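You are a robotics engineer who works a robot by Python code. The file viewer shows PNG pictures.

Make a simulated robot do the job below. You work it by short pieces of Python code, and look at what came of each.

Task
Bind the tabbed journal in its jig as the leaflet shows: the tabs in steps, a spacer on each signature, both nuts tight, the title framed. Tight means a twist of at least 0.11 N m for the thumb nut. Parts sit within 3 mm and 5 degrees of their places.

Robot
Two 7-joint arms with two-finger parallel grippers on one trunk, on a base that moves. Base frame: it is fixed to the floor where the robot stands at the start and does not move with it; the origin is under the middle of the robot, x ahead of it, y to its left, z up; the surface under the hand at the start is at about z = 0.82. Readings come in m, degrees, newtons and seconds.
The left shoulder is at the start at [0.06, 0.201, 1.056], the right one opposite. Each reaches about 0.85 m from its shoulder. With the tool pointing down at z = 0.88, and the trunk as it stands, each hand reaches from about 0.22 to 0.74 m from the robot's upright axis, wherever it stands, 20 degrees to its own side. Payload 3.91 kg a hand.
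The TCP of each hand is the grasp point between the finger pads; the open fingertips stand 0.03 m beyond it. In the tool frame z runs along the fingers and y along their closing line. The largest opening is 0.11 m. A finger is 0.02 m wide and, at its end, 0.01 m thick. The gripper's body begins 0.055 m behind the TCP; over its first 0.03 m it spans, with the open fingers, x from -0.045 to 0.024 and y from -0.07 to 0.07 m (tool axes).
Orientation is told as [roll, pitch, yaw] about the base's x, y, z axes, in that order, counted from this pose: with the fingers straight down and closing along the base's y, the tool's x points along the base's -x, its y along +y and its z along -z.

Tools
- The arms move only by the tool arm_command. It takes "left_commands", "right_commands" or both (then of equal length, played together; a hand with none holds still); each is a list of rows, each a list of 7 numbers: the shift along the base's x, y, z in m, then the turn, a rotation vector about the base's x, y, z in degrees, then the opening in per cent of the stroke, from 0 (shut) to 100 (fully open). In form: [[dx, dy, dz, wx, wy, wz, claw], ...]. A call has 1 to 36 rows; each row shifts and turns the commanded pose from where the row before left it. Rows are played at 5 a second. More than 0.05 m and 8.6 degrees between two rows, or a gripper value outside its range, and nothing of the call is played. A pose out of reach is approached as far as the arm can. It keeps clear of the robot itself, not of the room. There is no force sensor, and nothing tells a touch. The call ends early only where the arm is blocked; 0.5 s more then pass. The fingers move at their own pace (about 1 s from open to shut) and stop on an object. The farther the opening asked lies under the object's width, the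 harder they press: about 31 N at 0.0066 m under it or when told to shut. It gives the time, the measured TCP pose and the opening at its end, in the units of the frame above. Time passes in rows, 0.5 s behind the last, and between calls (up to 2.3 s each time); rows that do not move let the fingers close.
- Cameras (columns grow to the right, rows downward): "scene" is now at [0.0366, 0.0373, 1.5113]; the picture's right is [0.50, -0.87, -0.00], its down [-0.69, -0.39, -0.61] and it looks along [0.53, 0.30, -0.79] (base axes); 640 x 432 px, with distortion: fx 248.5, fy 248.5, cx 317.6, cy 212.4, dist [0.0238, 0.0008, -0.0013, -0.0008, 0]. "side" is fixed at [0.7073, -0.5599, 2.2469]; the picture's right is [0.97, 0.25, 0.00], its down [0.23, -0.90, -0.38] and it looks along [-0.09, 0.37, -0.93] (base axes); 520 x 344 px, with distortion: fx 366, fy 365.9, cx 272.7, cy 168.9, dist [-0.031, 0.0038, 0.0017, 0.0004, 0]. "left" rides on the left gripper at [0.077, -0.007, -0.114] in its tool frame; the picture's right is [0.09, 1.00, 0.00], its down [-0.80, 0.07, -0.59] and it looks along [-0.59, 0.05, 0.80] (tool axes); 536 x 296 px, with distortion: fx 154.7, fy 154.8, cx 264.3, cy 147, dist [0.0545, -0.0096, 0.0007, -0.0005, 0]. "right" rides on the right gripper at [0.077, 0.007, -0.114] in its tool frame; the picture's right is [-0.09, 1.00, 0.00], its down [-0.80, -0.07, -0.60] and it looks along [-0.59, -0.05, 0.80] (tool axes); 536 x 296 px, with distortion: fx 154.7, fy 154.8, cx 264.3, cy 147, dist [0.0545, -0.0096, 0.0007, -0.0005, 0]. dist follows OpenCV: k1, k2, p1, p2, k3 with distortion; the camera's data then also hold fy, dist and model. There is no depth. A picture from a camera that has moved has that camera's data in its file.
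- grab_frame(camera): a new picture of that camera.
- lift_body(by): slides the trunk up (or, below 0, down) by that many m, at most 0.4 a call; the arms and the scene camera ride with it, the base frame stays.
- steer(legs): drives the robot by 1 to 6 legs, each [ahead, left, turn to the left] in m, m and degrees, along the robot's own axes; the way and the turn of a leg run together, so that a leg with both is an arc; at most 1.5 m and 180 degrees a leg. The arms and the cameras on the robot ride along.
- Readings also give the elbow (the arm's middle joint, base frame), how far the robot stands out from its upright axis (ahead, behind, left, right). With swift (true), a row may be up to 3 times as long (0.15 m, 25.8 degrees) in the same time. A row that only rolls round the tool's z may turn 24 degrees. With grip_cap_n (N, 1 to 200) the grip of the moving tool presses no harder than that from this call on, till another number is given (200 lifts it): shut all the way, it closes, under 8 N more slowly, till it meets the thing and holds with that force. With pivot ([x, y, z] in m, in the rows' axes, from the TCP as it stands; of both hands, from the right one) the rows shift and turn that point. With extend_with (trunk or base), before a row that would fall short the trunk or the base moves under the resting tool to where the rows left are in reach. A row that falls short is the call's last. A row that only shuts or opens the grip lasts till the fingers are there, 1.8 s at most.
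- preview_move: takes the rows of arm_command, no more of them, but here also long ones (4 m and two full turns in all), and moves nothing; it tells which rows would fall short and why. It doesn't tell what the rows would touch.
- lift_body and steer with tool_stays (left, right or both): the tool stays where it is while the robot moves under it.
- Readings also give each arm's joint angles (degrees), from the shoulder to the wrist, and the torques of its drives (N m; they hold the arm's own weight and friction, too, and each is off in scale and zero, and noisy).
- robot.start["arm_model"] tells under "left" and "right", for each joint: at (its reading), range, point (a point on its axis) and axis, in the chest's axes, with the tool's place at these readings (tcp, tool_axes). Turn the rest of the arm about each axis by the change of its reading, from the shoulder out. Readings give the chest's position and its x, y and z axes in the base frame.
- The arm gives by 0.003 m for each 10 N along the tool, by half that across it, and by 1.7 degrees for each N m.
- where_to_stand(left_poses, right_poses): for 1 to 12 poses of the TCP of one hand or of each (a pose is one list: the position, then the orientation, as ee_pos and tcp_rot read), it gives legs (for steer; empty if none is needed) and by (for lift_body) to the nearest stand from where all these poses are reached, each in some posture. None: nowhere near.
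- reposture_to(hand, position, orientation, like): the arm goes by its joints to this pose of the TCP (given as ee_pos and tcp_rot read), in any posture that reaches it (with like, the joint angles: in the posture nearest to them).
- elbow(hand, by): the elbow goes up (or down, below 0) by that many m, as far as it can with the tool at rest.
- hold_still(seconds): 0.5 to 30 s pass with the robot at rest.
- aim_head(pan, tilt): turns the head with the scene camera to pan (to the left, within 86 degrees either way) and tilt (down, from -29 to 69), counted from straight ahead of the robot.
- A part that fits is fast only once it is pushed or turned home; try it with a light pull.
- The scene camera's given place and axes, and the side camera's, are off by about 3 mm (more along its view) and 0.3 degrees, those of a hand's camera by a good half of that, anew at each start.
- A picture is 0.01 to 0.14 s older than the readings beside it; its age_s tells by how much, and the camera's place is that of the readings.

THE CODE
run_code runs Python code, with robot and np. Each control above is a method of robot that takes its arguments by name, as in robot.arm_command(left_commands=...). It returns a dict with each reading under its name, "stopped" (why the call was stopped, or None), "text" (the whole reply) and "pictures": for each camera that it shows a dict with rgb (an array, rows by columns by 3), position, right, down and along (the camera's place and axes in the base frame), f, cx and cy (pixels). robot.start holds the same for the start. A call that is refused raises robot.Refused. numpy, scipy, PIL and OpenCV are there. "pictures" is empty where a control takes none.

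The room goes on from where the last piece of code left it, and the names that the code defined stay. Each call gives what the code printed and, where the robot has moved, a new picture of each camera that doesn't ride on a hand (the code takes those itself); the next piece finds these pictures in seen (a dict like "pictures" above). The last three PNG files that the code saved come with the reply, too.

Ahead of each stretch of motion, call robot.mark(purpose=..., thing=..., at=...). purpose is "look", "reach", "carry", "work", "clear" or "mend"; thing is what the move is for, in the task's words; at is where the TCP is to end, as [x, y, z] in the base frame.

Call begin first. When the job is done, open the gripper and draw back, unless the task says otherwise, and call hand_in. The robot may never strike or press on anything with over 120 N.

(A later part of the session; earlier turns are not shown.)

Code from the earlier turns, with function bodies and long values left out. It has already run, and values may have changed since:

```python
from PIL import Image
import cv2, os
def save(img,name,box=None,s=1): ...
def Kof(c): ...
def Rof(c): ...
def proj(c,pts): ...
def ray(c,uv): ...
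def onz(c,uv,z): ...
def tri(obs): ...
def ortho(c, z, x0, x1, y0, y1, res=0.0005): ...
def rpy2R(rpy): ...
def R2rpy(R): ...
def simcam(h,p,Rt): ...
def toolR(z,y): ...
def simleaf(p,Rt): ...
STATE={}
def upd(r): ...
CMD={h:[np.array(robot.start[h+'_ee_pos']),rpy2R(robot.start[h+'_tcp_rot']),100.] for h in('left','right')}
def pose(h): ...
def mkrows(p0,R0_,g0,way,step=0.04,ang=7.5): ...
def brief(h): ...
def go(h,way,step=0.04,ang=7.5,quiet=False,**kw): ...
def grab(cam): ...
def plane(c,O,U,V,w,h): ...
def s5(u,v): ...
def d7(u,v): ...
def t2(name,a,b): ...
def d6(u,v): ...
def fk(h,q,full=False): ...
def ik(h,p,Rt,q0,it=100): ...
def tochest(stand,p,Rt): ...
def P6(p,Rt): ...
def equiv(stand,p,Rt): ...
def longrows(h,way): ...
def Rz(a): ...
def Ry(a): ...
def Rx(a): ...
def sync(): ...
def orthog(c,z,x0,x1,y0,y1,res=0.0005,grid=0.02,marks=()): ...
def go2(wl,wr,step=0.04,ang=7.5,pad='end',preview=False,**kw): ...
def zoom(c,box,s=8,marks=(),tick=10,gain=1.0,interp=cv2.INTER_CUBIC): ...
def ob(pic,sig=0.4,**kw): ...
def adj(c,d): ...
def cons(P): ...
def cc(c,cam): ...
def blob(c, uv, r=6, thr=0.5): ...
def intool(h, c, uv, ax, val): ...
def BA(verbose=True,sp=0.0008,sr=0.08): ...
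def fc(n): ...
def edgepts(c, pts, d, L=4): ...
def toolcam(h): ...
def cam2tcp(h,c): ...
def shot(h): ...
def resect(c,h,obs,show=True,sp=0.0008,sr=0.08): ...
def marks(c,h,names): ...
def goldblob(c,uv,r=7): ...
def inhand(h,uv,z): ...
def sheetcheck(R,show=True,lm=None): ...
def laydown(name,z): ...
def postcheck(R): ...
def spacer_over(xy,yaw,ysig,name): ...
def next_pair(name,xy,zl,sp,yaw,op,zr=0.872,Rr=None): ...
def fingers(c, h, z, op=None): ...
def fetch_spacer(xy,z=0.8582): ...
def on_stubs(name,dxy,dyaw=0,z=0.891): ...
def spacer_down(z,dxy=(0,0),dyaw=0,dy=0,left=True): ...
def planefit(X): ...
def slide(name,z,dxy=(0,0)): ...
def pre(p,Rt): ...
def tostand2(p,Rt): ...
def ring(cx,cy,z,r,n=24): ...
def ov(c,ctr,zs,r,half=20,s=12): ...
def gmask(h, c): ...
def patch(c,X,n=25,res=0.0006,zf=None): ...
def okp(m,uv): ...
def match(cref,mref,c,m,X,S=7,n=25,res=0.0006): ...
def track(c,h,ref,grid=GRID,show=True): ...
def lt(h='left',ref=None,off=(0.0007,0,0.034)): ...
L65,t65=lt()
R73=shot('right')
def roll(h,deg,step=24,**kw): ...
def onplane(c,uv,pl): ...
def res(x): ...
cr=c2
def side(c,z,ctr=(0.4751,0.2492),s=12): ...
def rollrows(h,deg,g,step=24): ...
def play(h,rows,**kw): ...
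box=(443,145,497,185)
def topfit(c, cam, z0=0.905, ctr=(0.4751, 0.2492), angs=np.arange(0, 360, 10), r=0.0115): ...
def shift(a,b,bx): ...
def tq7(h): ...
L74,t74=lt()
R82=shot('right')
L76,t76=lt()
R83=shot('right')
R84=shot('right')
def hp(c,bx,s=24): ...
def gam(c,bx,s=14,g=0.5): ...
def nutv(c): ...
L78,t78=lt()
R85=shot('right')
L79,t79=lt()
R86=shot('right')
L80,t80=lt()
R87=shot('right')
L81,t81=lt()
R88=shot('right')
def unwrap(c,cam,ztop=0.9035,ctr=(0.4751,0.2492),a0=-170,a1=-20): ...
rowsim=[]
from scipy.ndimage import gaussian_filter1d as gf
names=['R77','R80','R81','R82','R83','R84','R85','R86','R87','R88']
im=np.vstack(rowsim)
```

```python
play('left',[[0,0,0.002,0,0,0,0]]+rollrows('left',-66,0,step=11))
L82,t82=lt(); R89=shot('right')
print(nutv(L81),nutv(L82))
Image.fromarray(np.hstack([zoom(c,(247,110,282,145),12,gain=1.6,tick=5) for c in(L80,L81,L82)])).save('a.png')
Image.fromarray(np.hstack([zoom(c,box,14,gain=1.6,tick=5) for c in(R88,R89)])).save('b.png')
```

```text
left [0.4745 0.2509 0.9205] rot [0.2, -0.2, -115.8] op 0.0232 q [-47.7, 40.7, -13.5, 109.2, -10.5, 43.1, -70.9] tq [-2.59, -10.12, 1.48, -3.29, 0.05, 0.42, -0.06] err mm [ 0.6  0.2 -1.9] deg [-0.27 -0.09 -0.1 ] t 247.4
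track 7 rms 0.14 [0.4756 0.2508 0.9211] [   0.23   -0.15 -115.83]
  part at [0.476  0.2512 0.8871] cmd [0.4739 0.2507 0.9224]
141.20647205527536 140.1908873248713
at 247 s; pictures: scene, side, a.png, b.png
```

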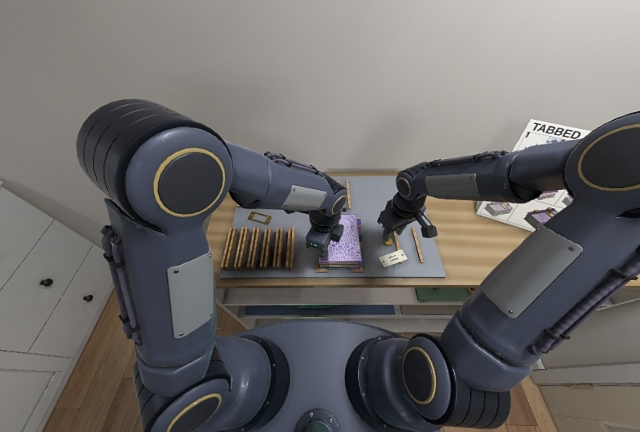

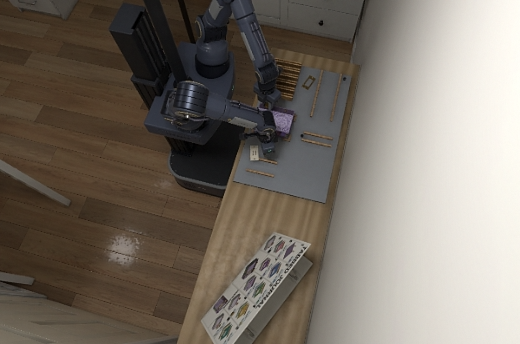

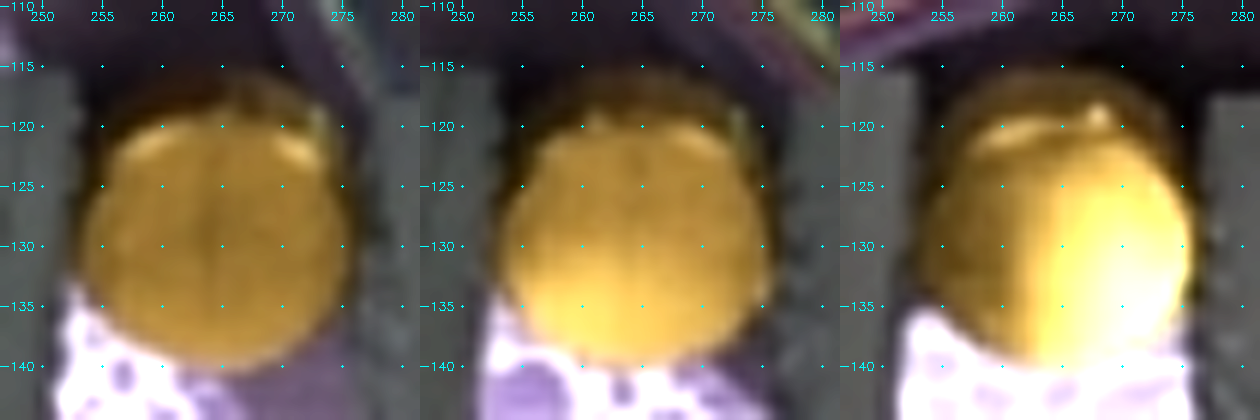

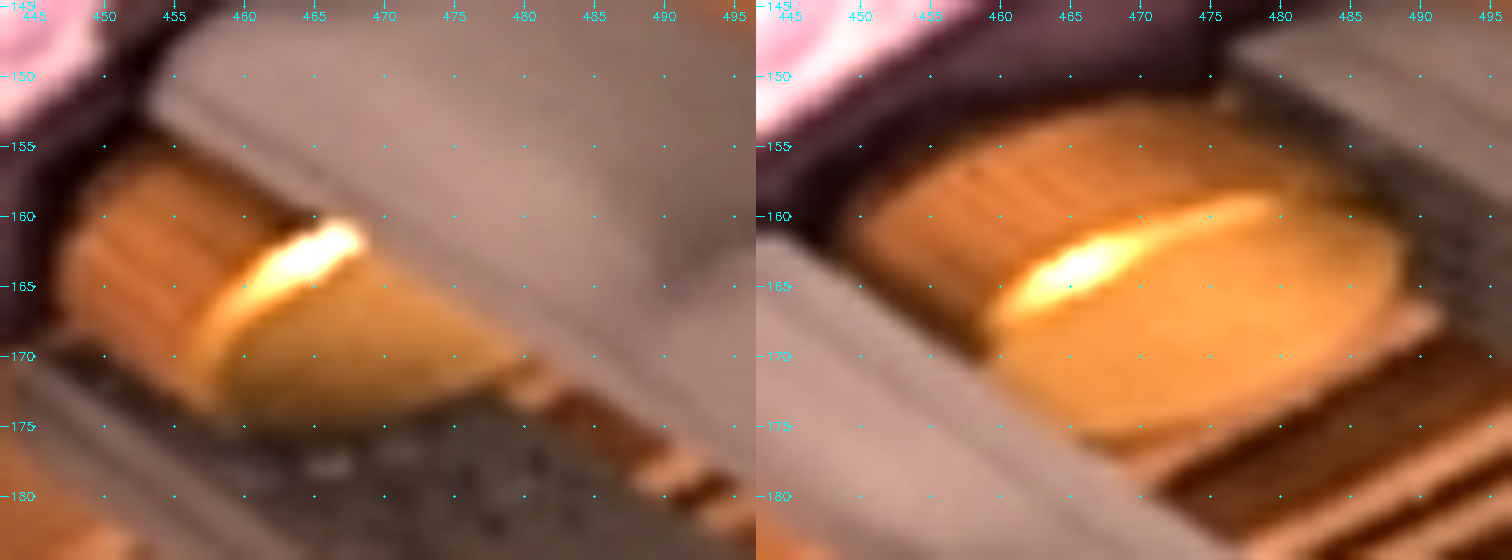

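```python
y=R2rpy(CMD['left'][1])[2]; print(y)
play('left',rollrows('left',-219.7-y,0,step=12))
L83,t83=lt(); R90=shot('right')
print(nutv(L76),nutv(L83),shift(R83,R90,(452,163,466,176)),[shift(R83,R90,bx) for bx in((400,95,430,125),(395,150,425,180),(295,55,320,75))])
Image.fromarray(np.hstack([zoom(c,(247,110,282,145),12,gain=1.6,tick=5) for c in(L65,L74,L76,L83)])).save('a.png')
Image.fromarray(np.hstack([zoom(c,(443,145,480,185),14,gain=1.6,tick=5) for c in(R73,R83,R90)])).save('b.png')
```

```text
-115.69999999999962
left [0.4742 0.2509 0.9209] rot [0.0, -0.3, 140.2] op 0.0231 q [-28.0, 40.8, 11.9, 108.7, -31.8, 49.1, -156.8] tq [-2.71, -10.24, 3.2, -5.03, -0.2, -0.31, -0.1] err mm [ 0.3  0.2 -1.5] deg [ 0.19  0.23 -0.1 ] t 250.1
track 41 rms 0.08 [0.4745 0.2501 0.921 ] [ -0.     0.   140.01]
  part at [0.475  0.2496 0.887 ] cmd [0.4739 0.2507 0.9224]
141.08141100383844 139.86769193843122 (array([-0.16,  0.1 ], dtype=float32), 0.952) [(array([-0.3 ,  0.53], dtype=float32), 0.979), (array([-0.4 ,  0.57], dtype=float32), 0.989), (array([0.02, 0.24], dtype=float32), 0.999)]
at 250 s; pictures: scene, side, a.png, b.png
```

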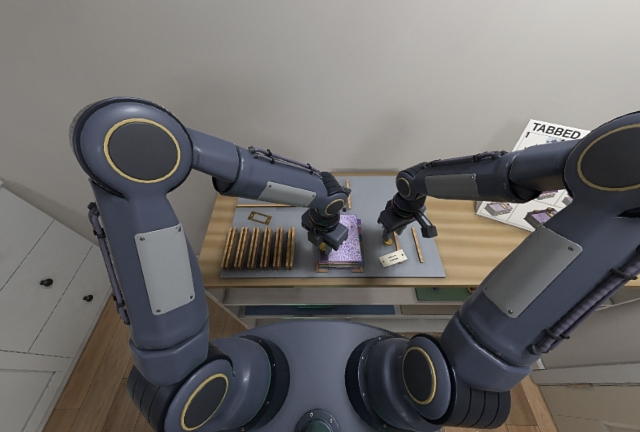

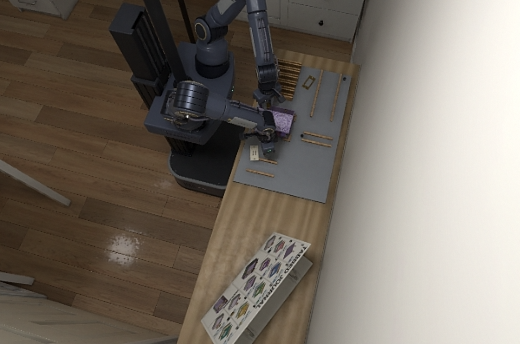

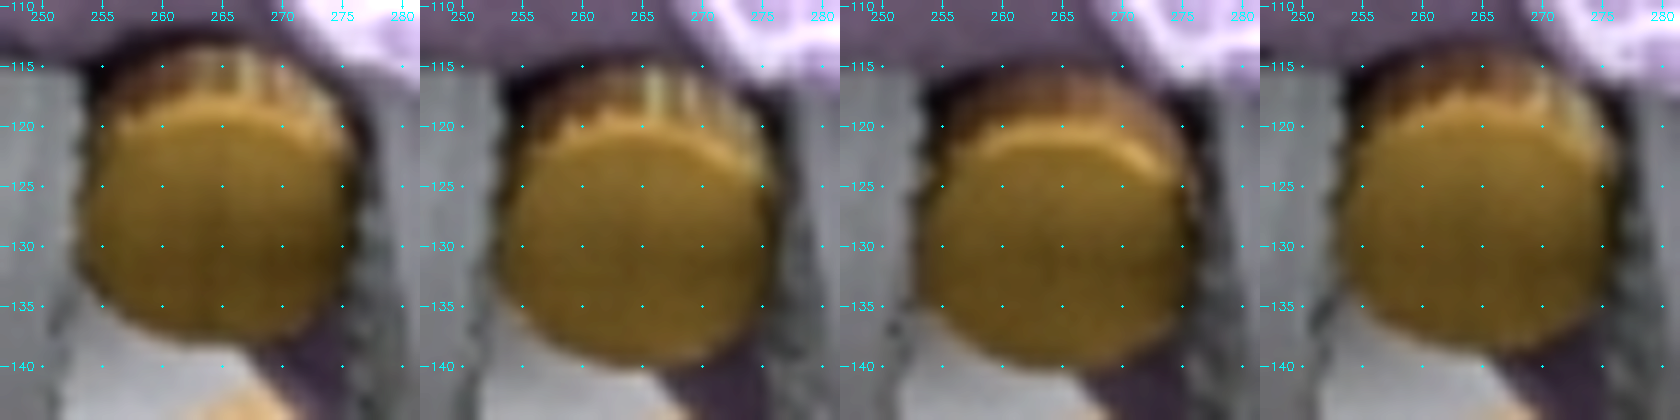

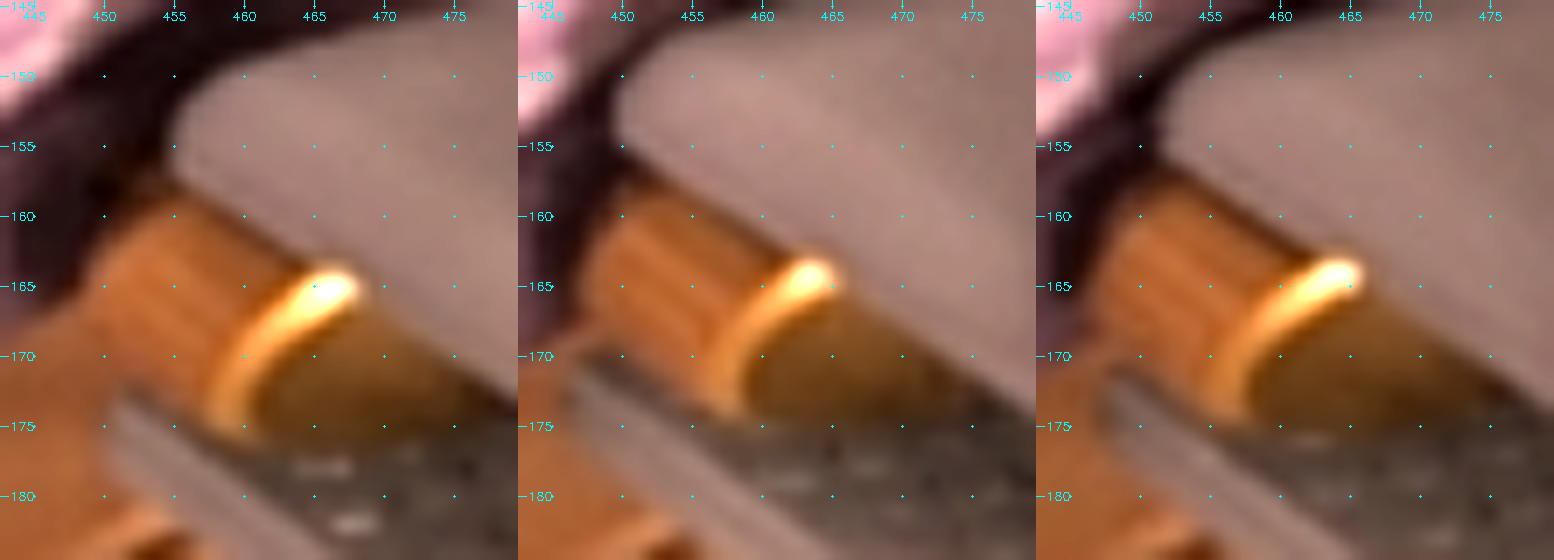

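```python
play('left',[[0,0,-0.003,0,0,0,0]]*2)
L84,t84=lt(); R91=shot('right')
print(nutv(L83),nutv(L84),shift(R90,R91,(452,163,466,176)),'finger',shift(R90,R91,(447,145,465,157)),[shift(R90,R91,bx) for bx in((400,95,430,125),(395,150,425,180),(295,55,320,75))])
Image.fromarray(np.hstack([zoom(c,(443,145,480,185),14,gain=1.6,tick=5) for c in(R90,R91)])).save('b.png')
```

```text
left [0.473  0.2522 0.9187] rot [0.0, -0.2, 140.1] op 0.0231 q [-28.0, 41.1, 11.8, 108.8, -32.0, 48.6, -156.7] tq [-1.4, -8.01, 1.35, -4.23, -0.54, -0.53, -0.06] err mm [-0.9  1.5  2.3] deg [ 0.13  0.15 -0.2 ] t 250.6
track 41 rms 0.04 [0.4744 0.2494 0.92  ] [  0.02  -0.12 140.07]
  part at [0.4749 0.2489 0.886 ] cmd [0.4739 0.2507 0.9164]
139.86769193843122 139.7650761782046 (array([-2.61, -1.19], dtype=float32), 0.977) finger (array([-2.22, -1.18], dtype=float32), 0.988) [(array([-0.74,  0.09], dtype=float32), 0.965), (array([-0.72, -0.25], dtype=float32), 0.99), (array([-0.18,  0.24], dtype=float32), 0.999)]
at 251 s; pictures: scene, side, b.png
```

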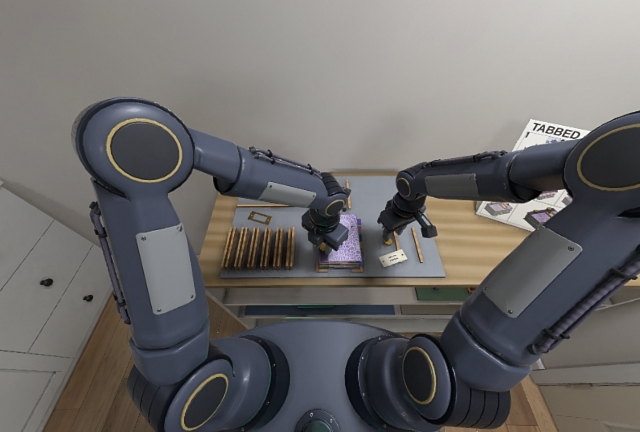

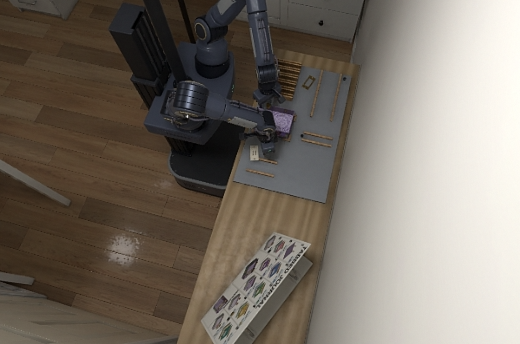

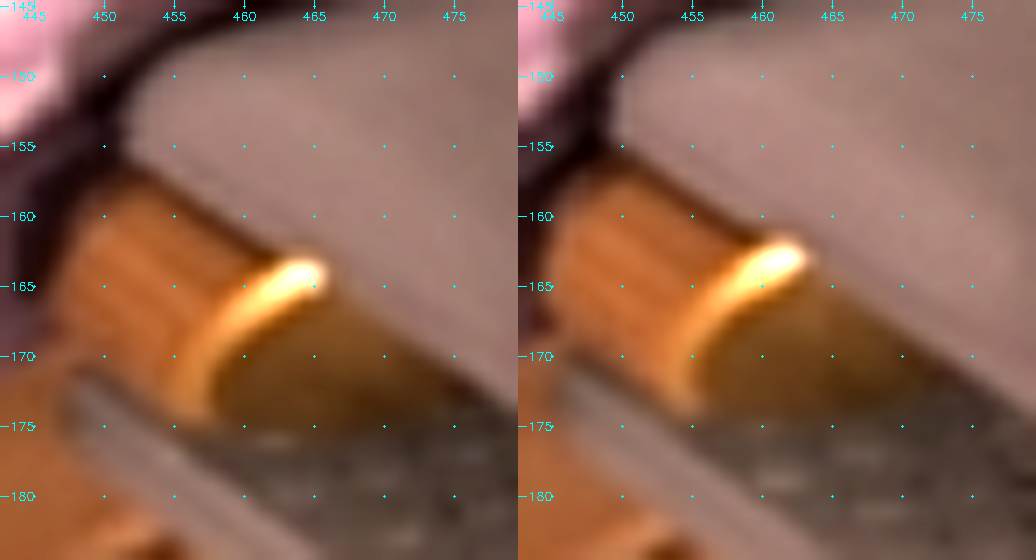

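```python
play('left',[[0,0,0.0035,0,0,0,0],[0,0,0,0,0,0,29]]+rollrows('left',336,29))
L85,t85=lt(); R92=shot('right')
play('left',[[0,0,0,0,0,0,0],[0,0,-0.0012,0,0,0,0]]+rollrows('left',-168,0),grip_cap_n=14)
R93=shot('right')
if tq7('left')>-0.17:
    play('left',rollrows('left',-168,0))
L86,t86=lt(); R94=shot('right')
print(nutv(L85),nutv(L86),shift(R91,R94,(450,161,464,174)),[shift(R91,R94,bx) for bx in((400,95,430,125),(395,150,425,180),(295,55,320,75))])
Image.fromarray(np.vstack([np.hstack([zoom(c,(440,145,494,185),14,gain=1.6,tick=5) for c in(R82,R92)]),np.hstack([zoom(c,(440,145,494,185),14,gain=1.6,tick=5) for c in(R91,R94)])])).save('a.png')
```

```text
left [0.4737 0.2517 0.919 ] rot [0.0, -0.4, 116.2] op 0.0319 q [-83.4, 67.1, -67.8, 108.8, 50.5, 59.0, 110.8] tq [-1.53, -10.59, -6.16, -2.88, 0.01, -0.16, -0.1] err mm [-0.2  1.  -0.9] deg [ 0.36  0.18 -0.1 ] t 255.2
track 42 rms 0.05 [0.4751 0.2487 0.9201] [ -0.03  -0.21 116.25]
  part at [0.4754 0.2482 0.8861] cmd [0.4739 0.2507 0.9199]
left [0.4739 0.2515 0.9179] rot [-0.1, -0.3, -52.0] op 0.0236 q [-60.4, 44.5, -30.4, 109.2, 6.9, 42.6, -21.9] tq [-2.03, -9.61, -1.04, -4.32, -0.16, 0.01, -0.09] err mm [-0.   0.8 -0.8] deg [-0.3  -0.11 -0.3 ] t 258.3
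left [0.4738 0.2516 0.9178] rot [0.0, -0.2, 140.4] op 0.0233 q [-28.0, 41.0, 11.8, 109.1, -32.2, 48.4, -156.3] tq [-3.06, -10.26, 2.79, -4.39, -0.23, -0.02, -0.14] err mm [-0.1  0.9 -0.9] deg [0.13 0.15 0.1 ] t 260.0
track 39 rms 0.05 [0.4745 0.2495 0.9192] [ -0.37  -0.15 141.66]
  part at [0.4751 0.2493 0.8852] cmd [0.4739 0.2507 0.9187]
139.6280881054596 140.60586223679488 (array([1.53, 0.15], dtype=float32), 0.99) [(array([ 1.45, -0.63], dtype=float32), 0.99), (array([ 0.84, -0.19], dtype=float32), 0.992), (array([ 0.32, -0.18], dtype=float32), 0.997)]
at 260 s; pictures: scene, side, a.png
```

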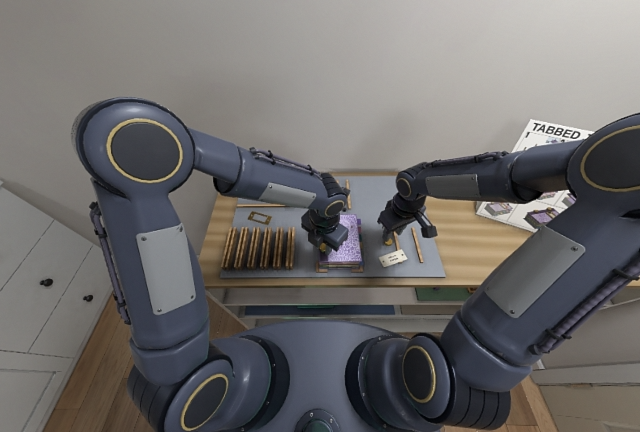

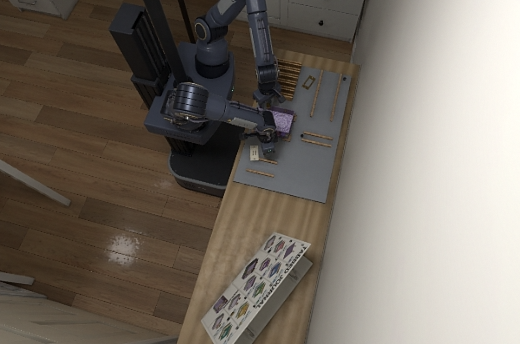

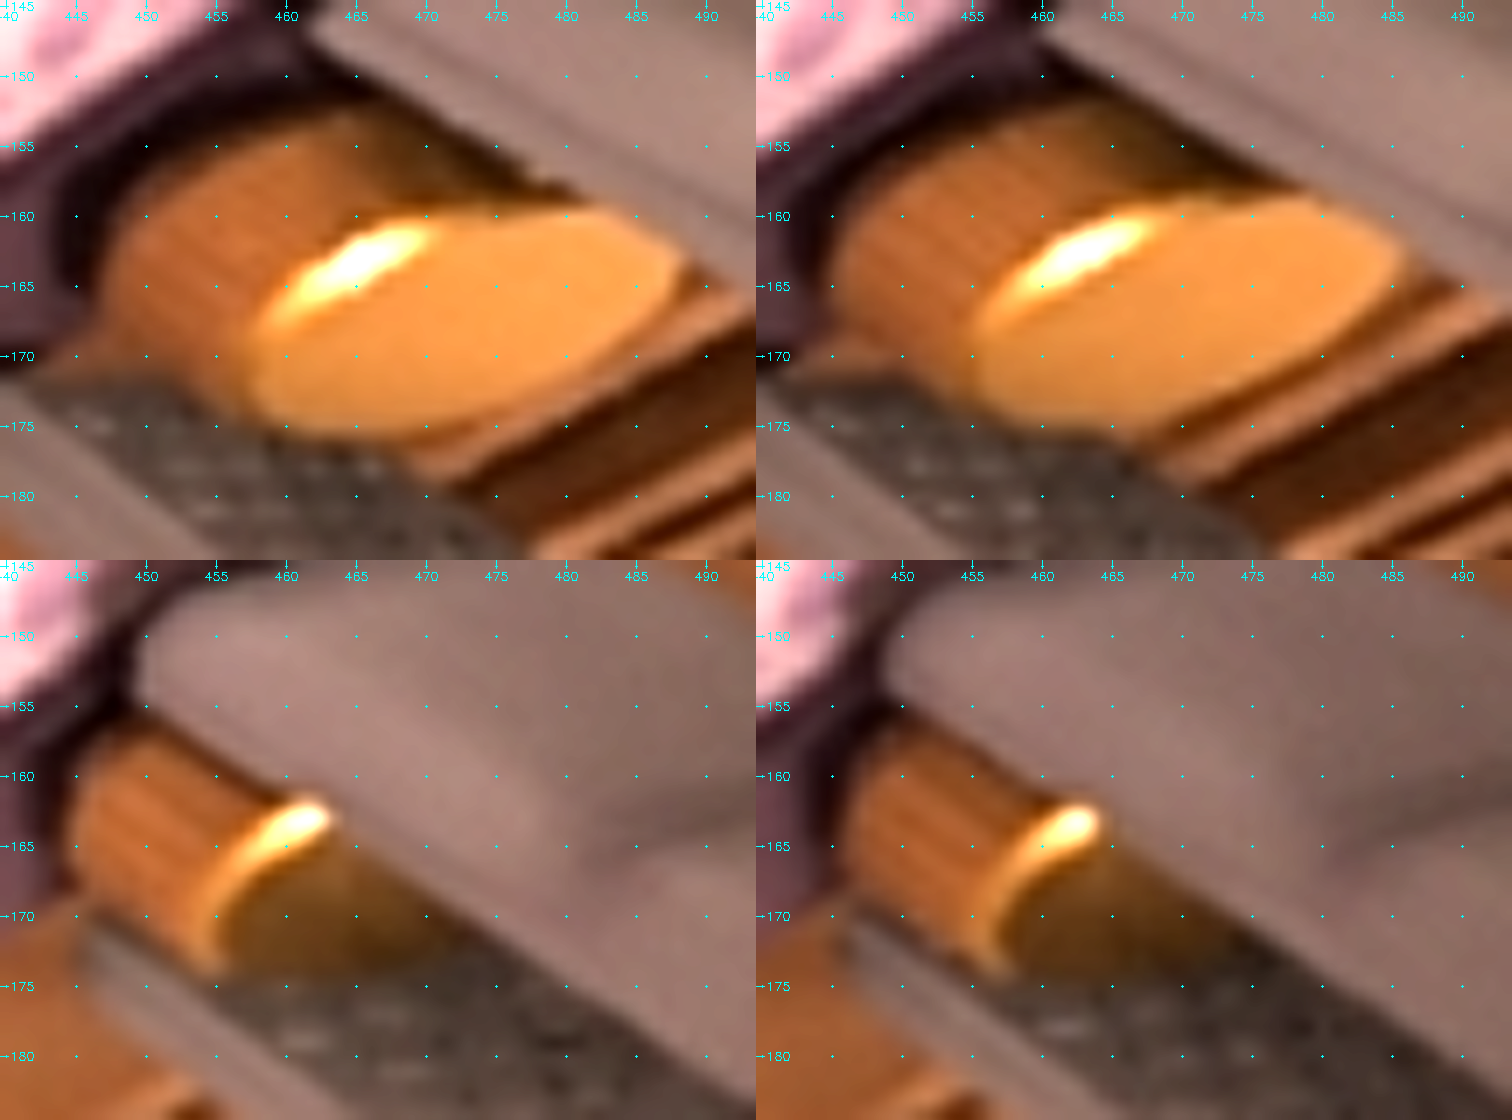

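```python
play('left',[[0,0,0,0,0,0,29]]+rollrows('left',336,29))
L87,t87=lt(); R95=shot('right')
print('nut',shift(R92,R95,(455,157,478,172)),'cover',[shift(R92,R95,bx) for bx in((465,112,490,130),(400,95,430,125),(395,150,425,180),(295,55,320,75))],nutv(L87))
Image.fromarray(np.hstack([gam(c,(436,140,492,182)) for c in(R92,R95)])).save('a.png')
```

```text
left [0.475  0.2507 0.9176] rot [0.1, -0.1, 116.1] op 0.0317 q [-83.2, 67.4, -67.6, 108.9, 51.0, 58.8, 110.2] tq [-1.49, -9.68, -5.61, -2.87, 0.12, -0.14, -0.1] err mm [ 1.1 -0.  -1.1] deg [ 0.05  0.13 -0.2 ] t 264.8
track 42 rms 0.05 [0.4752 0.2494 0.9183] [  0.09  -0.07 116.19]
  part at [0.4754 0.2488 0.8843] cmd [0.4739 0.2507 0.9187]
nut (array([ 0.69, -0.24], dtype=float32), 0.989) cover [(array([ 0.87, -0.41], dtype=float32), 0.998), (array([ 1.04, -0.62], dtype=float32), 0.967), (array([ 0.49, -0.31], dtype=float32), 0.993), (array([ 0.01, -0.  ], dtype=float32), 0.999)] 140.67986700452244
at 265 s; pictures: scene, side, a.png
```

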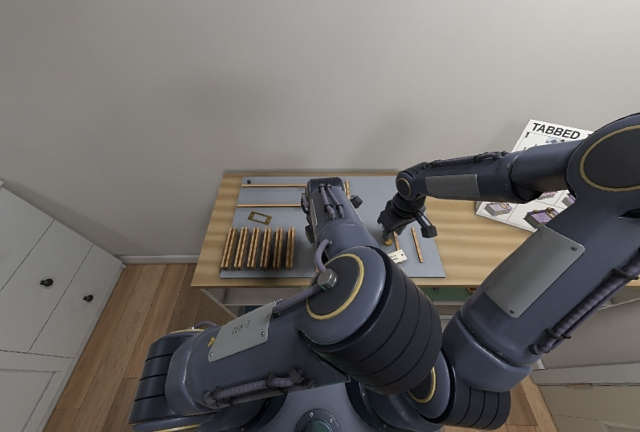

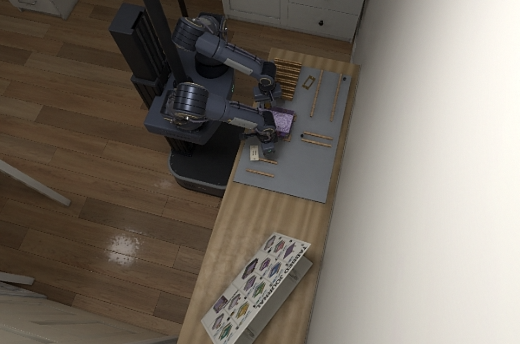

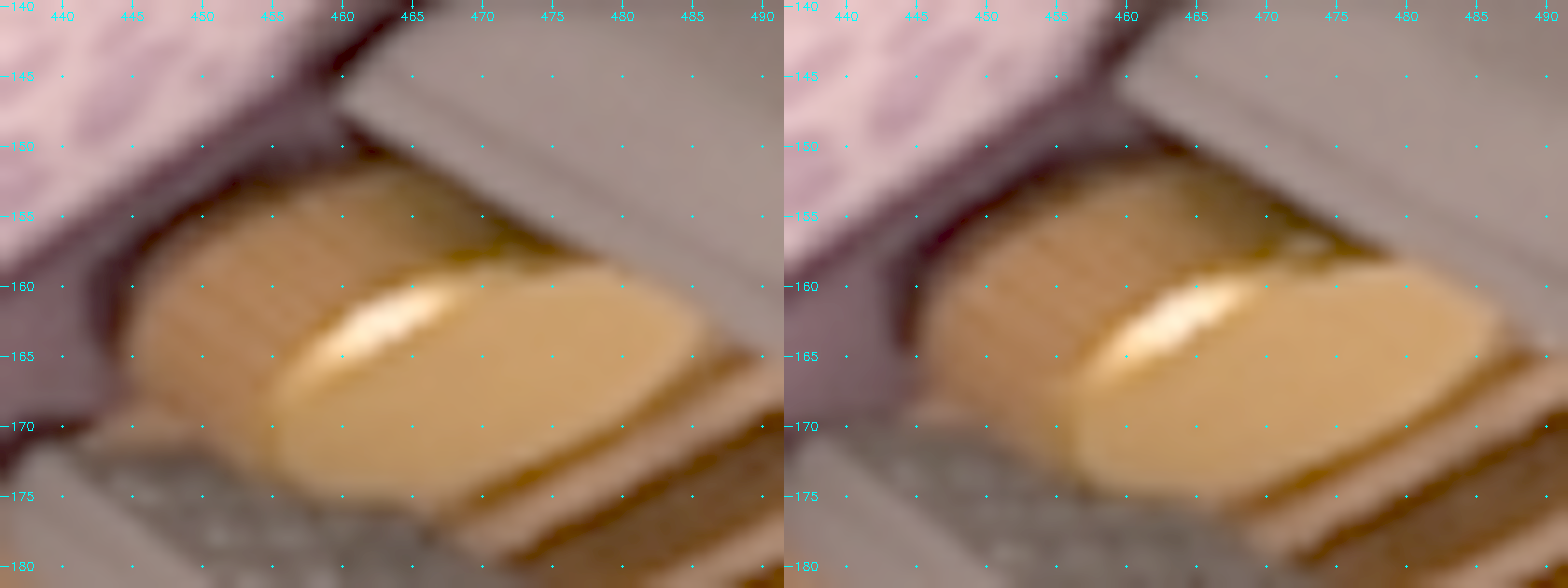

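```python
def multi(h,n=6):
    a=np.mean([grab(h)['rgb'].astype(np.float32) for _ in range(n)],0); return a
g1=grab('right'); g2=grab('right'); print(np.abs(g1['rgb'].astype(int)-g2['rgb']).mean(),g1.get('age_s'),g2.get('age_s'))
def unwrap2(c,sh,ztop,a0=-165,a1=-25):
    A=np.arange(a0,a1,0.25); Z=np.linspace(ztop-0.0085,ztop-0.002,26)
    P=np.array([[0.4751+0.012*np.cos(np.radians(a)),0.2492+0.012*np.sin(np.radians(a)),z] for z in Z for a in A]); uv=(proj(cr,P)+sh).astype(np.float32)
    im=c['rgb'].astype(np.float32).mean(2); return A,cv2.remap(im,uv[:,0].reshape(len(Z),-1),uv[:,1].reshape(len(Z),-1),cv2.INTER_LANCZOS4)
out=[]
for nm,sh in(('R77',(0.6,0.4)),('R80',(-0.26,0.19)),('R82',(-1.7,-0.2)),('R92',(-3.9,-0.8)),('R95',(-3.2,-1.05))):
    A,u=unwrap2(globals()[nm],np.array(sh),0.905); h=u/gf(u,16,axis=1)-1; pr=h.mean(0)
    im=np.vstack([np.clip(128+h*1500,0,255).repeat(3,0),np.clip(128+pr*2500,0,255)[None].repeat(40,0),np.zeros((4,len(A)))]).astype(np.uint8); im=cv2.cvtColor(cv2.resize(im,None,fx=2.5,fy=1),cv2.COLOR_GRAY2RGB); cv2.putText(im,nm,(2,20),0,0.6,(255,0,0),2); out.append(im)
    w=np.hanning(len(A)); fs=np.arange(16,70); sp=np.array([np.sum(w*pr*np.exp(-1j*np.radians(A)*f)) for f in fs]); i=np.argsort(-np.abs(sp))[:4]; print(nm,[(int(fs[k]),round(float(abs(sp[k])),2)) for k in i])
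im=np.vstack(out)
for a in range(-160,-25,10): cv2.putText(im,str(a),(int((a+165)*10),im.shape[0]-8),0,0.45,(0,255,255),1); cv2.line(im,(int((a+165)*10),im.shape[0]-30),(int((a+165)*10),im.shape[0]),(0,255,255),1)
Image.fromarray(im).save('a.png')
```

```text
5.497783464434584 0.104 0.104
R77 [(27, 2.88), (28, 2.78), (26, 2.51), (29, 2.24)]
R80 [(19, 2.05), (18, 2.01), (20, 1.75), (45, 1.74)]
R82 [(16, 2.38), (17, 2.34), (22, 1.98), (18, 1.89)]
R92 [(22, 2.69), (23, 2.46), (21, 2.41), (26, 2.27)]
R95 [(22, 3.08), (23, 2.89), (21, 2.62), (24, 2.07)]
at 265 s; pictures: a.png
```

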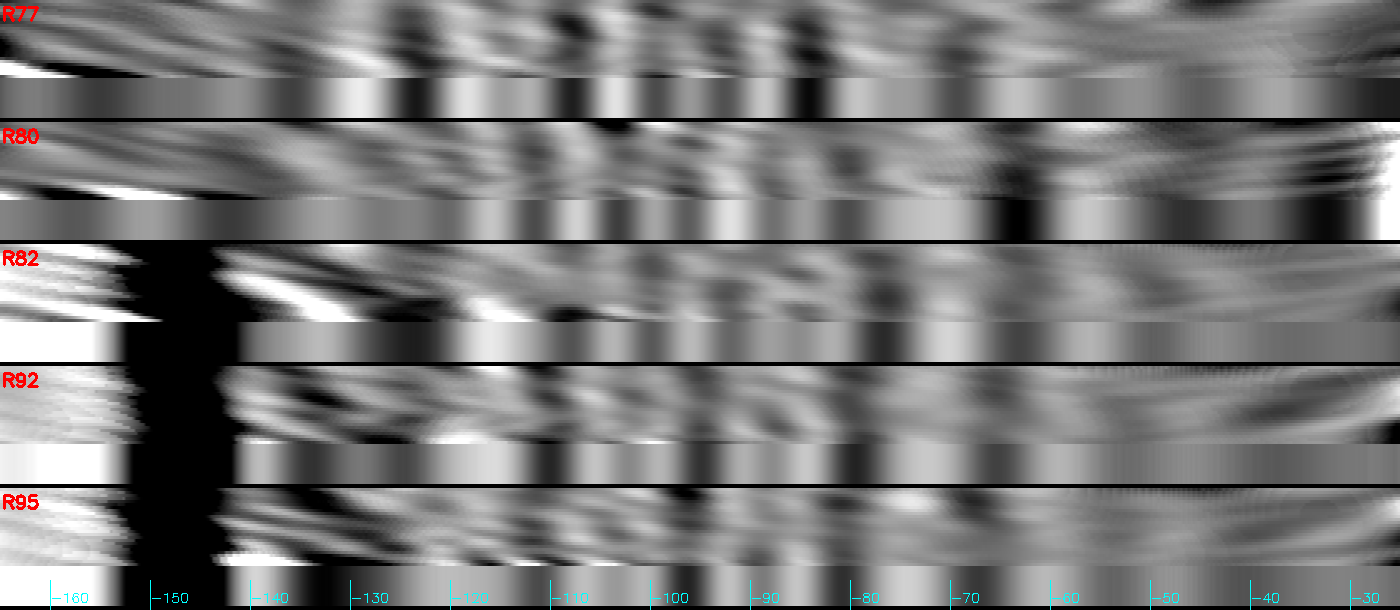

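```python
def ashot(h,n=16):
    c=shot(h); a=c['rgb'].astype(np.float32)
    for _ in range(n-1): a+=grab(h)['rgb']
    c['f32']=a/n; c['rgb']=np.clip(a/n+0.5,0,255).astype(np.uint8); c['op']=STATE[h+'_opening']; return c
def knurl(cs,shs):
    out=[]
    for c,sh in zip(cs,shs):
        A,u=unwrap2({'rgb':c.get('f32',c['rgb'])},np.array(sh),0.905); h=u/gf(u,16,axis=1)-1; pr=h.mean(0)
        im=np.vstack([np.clip(128+h*1500,0,255).repeat(3,0),np.clip(128+pr*2500,0,255)[None].repeat(40,0),np.zeros((4,len(A)))]).astype(np.uint8); out.append(cv2.cvtColor(cv2.resize(im,None,fx=2.5,fy=1),cv2.COLOR_GRAY2RGB))
    im=np.vstack(out)
    for a in range(-160,-25,10): cv2.putText(im,str(a),(int((a+165)*10),im.shape[0]-8),0,0.45,(0,255,255),1); cv2.line(im,(int((a+165)*10),im.shape[0]-30),(int((a+165)*10),im.shape[0]),(0,255,255),1)
    return im
A0=ashot('right'); LA0=ashot('left')
play('left',[[0,0,0,0,0,0,0]]+rollrows('left',-52.5,0))
A1=ashot('right'); LA1=ashot('left')
sh=shift(A0,A1,(456,157,474,170)); print(sh)
Image.fromarray(knurl([A0,A1],[(-3.2,-1.05),np.array((-3.2,-1.05))+sh[0]])).save('a.png')
Image.fromarray(np.hstack([gam(c,(436,140,492,182)) for c in(A0,A1)])).save('b.png')
Image.fromarray(np.hstack([zoom(c,(247,108,282,143),18,gain=1.6,tick=5) for c in(LA0,LA1)])).save('c.png')
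```

```text
left [0.4755 0.2505 0.918 ] rot [0.1, -0.3, 63.6] op 0.0233 q [-78.5, 59.0, -57.9, 108.9, 39.2, 51.4, 66.8] tq [-2.51, -9.96, -4.65, -4.43, 0.16, 0.03, -0.05] err mm [ 1.6 -0.2 -0.7] deg [ 0.31 -0.04 -0.2 ] t 267.6
(array([ 0.78, -0.43], dtype=float32), 0.931)
at 268 s; pictures: scene, side, a.png, b.png, c.png
```

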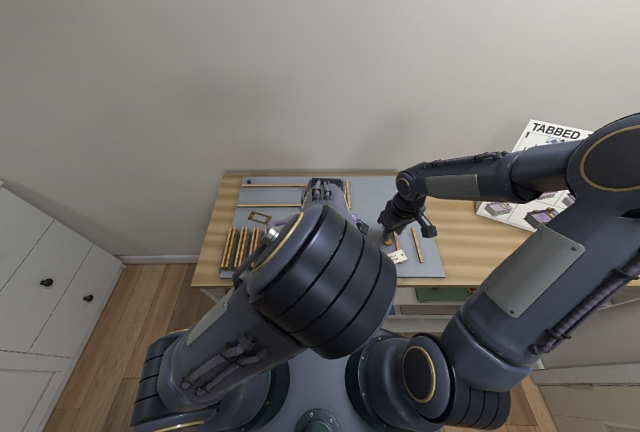

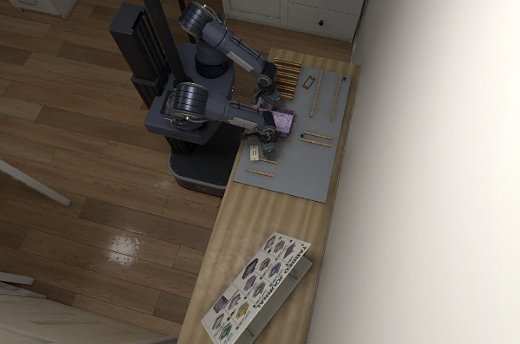

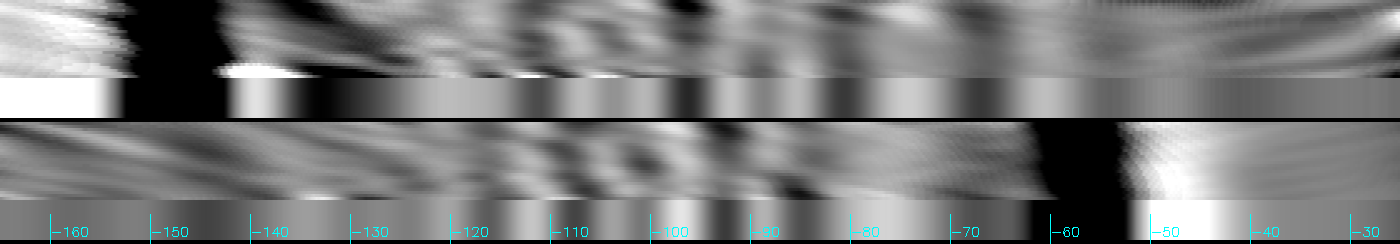

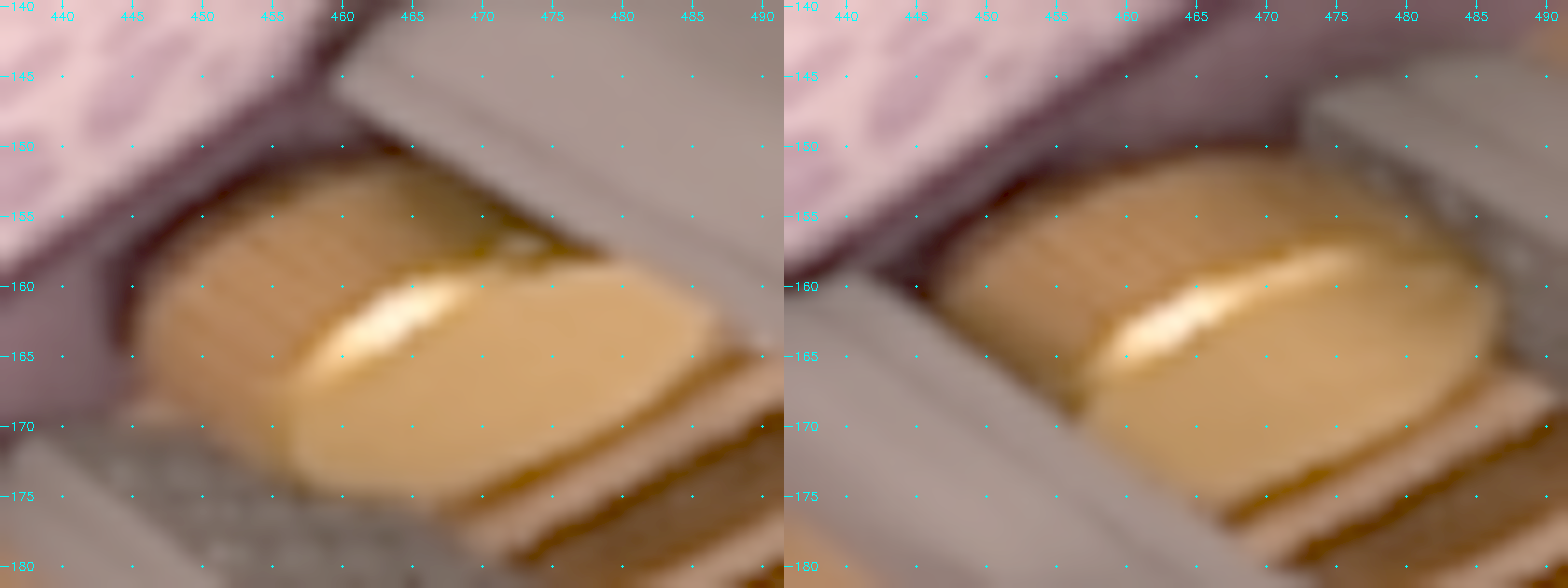

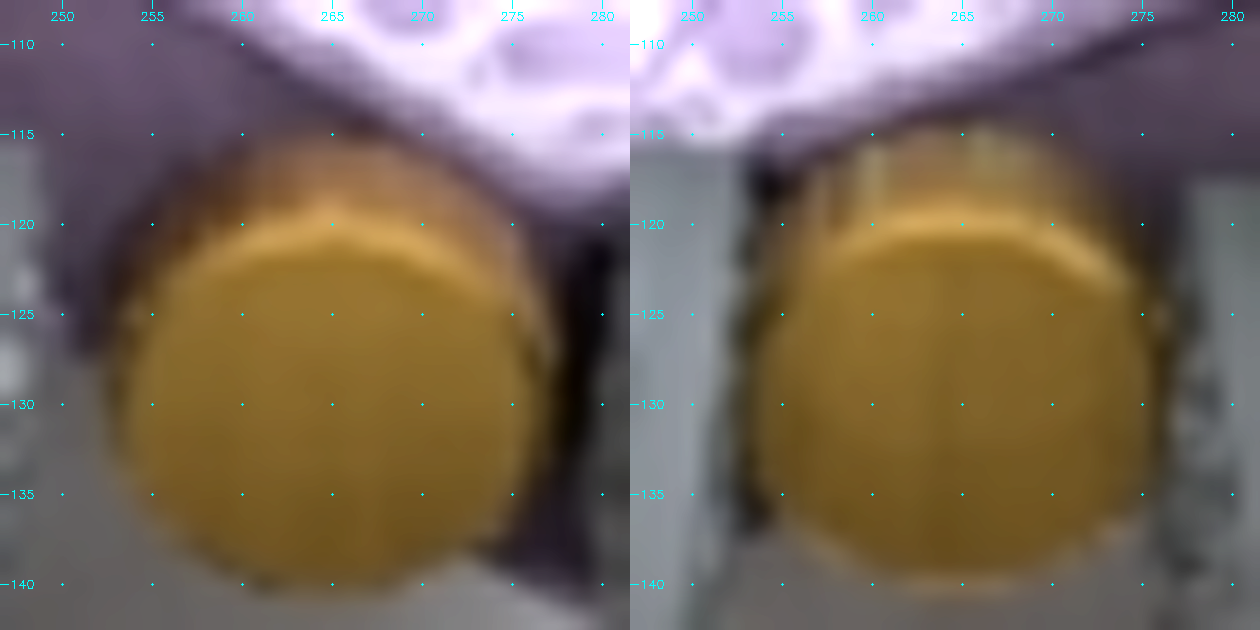

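```python
y=R2rpy(CMD['left'][1])[2]; rem=-219.7-y; print(y,rem)
for i in range(3):
    play('left',([[0,0,0.0012,0,0,0,0]] if i==0 else [])+rollrows('left',rem/3,0))
    if tq7('left')<-0.19: break
A2=ashot('right'); L88,t88=lt()
print(nutv(L88),shift(R94,A2,(450,161,464,174)),[shift(R94,A2,bx) for bx in((400,95,430,125),(395,150,425,180),(295,55,320,75))])
Image.fromarray(np.hstack([zoom(c,(440,145,480,185),13,gain=1.6,tick=5) for c in(R90,R94,A2)])).save('a.png')
```

```text
63.80000000000004 -283.5
left [0.4745 0.2515 0.92  ] rot [0.0, -0.3, -30.8] op 0.0234 q [-63.9, 46.1, -35.1, 109.3, 12.1, 42.9, -5.1] tq [-2.21, -9.7, -1.41, -4.05, -0.02, 0.0, -0.12] err mm [0.6 0.8 0.1] deg [-0.15 -0.26 -0.1 ] t 269.1
left [0.4748 0.2513 0.9201] rot [0.2, 0.1, -125.3] op 0.0233 q [-45.9, 40.8, -11.1, 109.1, -13.0, 43.3, -78.0] tq [-3.41, -10.19, 1.79, -3.21, 0.23, 0.14, -0.06] err mm [0.9 0.6 0.2] deg [-0.03 -0.22 -0.1 ] t 270.2
left [0.4737 0.2519 0.9199] rot [-0.2, -0.2, 140.1] op 0.0234 q [-28.1, 40.9, 11.8, 108.9, -32.2, 48.6, -156.4] tq [-2.8, -9.83, 2.72, -2.5, -0.14, 0.15, -0.18] err mm [-0.2  1.2  0. ] deg [ 0.28  0.03 -0.2 ] t 271.5
track 40 rms 0.05 [0.4749 0.2493 0.9207] [ -0.29  -0.09 140.87]
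  part at [0.4756 0.249  0.8867] cmd [0.4739 0.2507 0.9199]
139.90481541276665 (array([-0.7 , -0.01], dtype=float32), 0.987) [(array([-0.05, -0.37], dtype=float32), 0.967), (array([-0.26, -0.22], dtype=float32), 0.995), (array([-0.02, -0.27], dtype=float32), 0.998)]
at 271 s; pictures: scene, side, a.png
```

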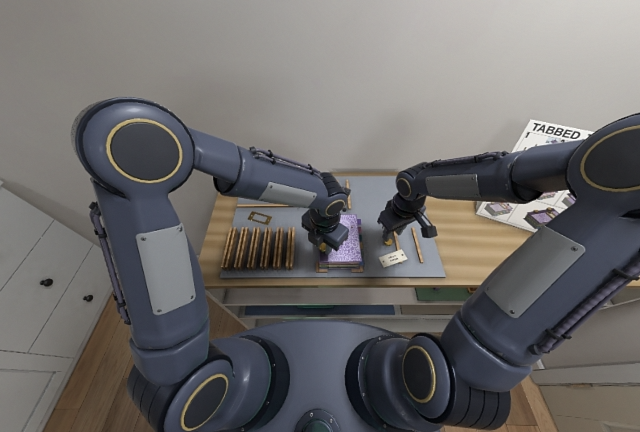

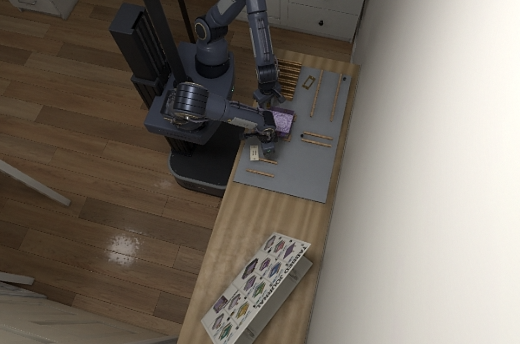

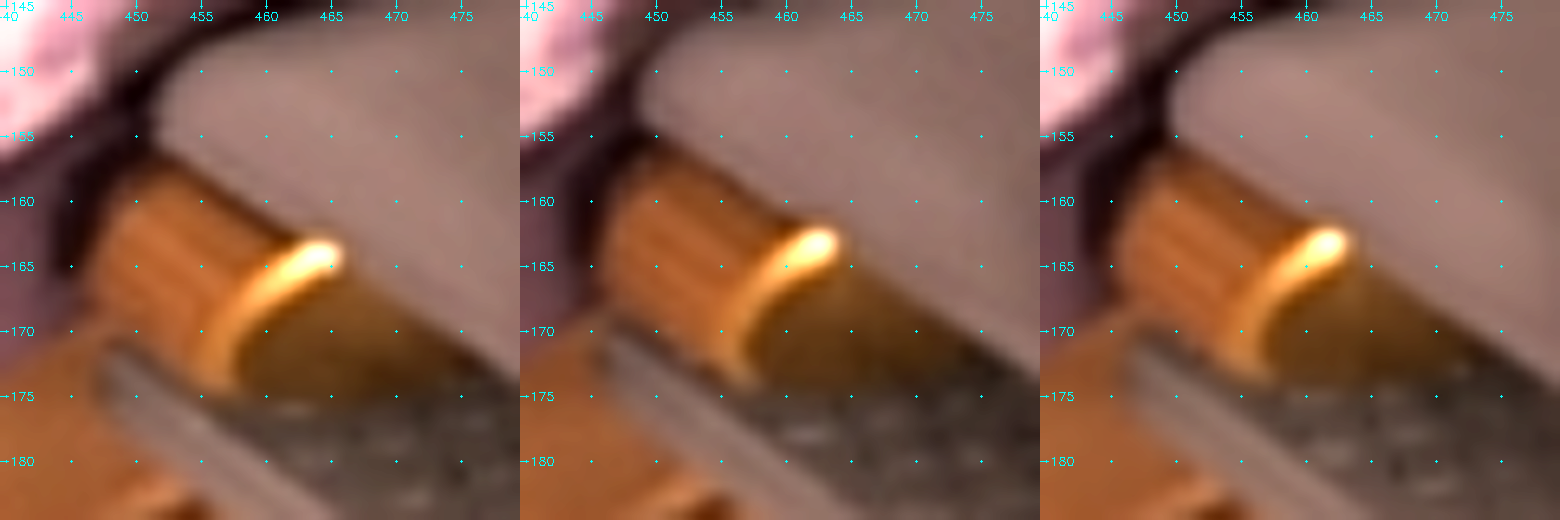

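```python
r=robot.grab_frame(camera='right'); print([k for k in r.keys()])
for i in range(2):
    upd(robot.hold_still(seconds=0.5)); print(STATE['left_joint torques'],STATE['left_tcp_rot'],STATE['left_ee_pos'])
A3=ashot('right'); LA3=ashot('left')
play('left',[[0,0,0,0,0,-2.5,0]]*2)
A4=ashot('right'); LA4=ashot('left')
Image.fromarray(knurl([A2,A3,A4],[(-3.6,-1.05)]*3)).save('a.png')
Image.fromarray(np.hstack([hp(c,(252,108,277,133)) for c in(LA3,LA4)])).save('b.png')
```

```text
['stopped', 'text', 'taken', 'pictures']
[-2.69, -9.49, 2.52, -2.3, 0.08, 0.26, -0.08] [-0.2, -0.1, 140.1] [0.4736, 0.2519, 0.9199]
[-2.71, -9.23, 2.54, -2.28, 0.13, 0.33, -0.08] [-0.2, -0.1, 140.1] [0.4736, 0.2519, 0.9199]
left [0.4732 0.252  0.9198] rot [-0.2, -0.5, 135.3] op 0.0235 q [-27.3, 41.2, 13.0, 108.8, -33.0, 49.3, -160.6] tq [-2.35, -9.59, 3.21, -3.91, -0.21, -0.27, -0.13] err mm [-0.7  1.3 -0.1] deg [ 0.49  0.21 -0.  ] t 273.2
at 273 s; pictures: scene, side, a.png, b.png
```

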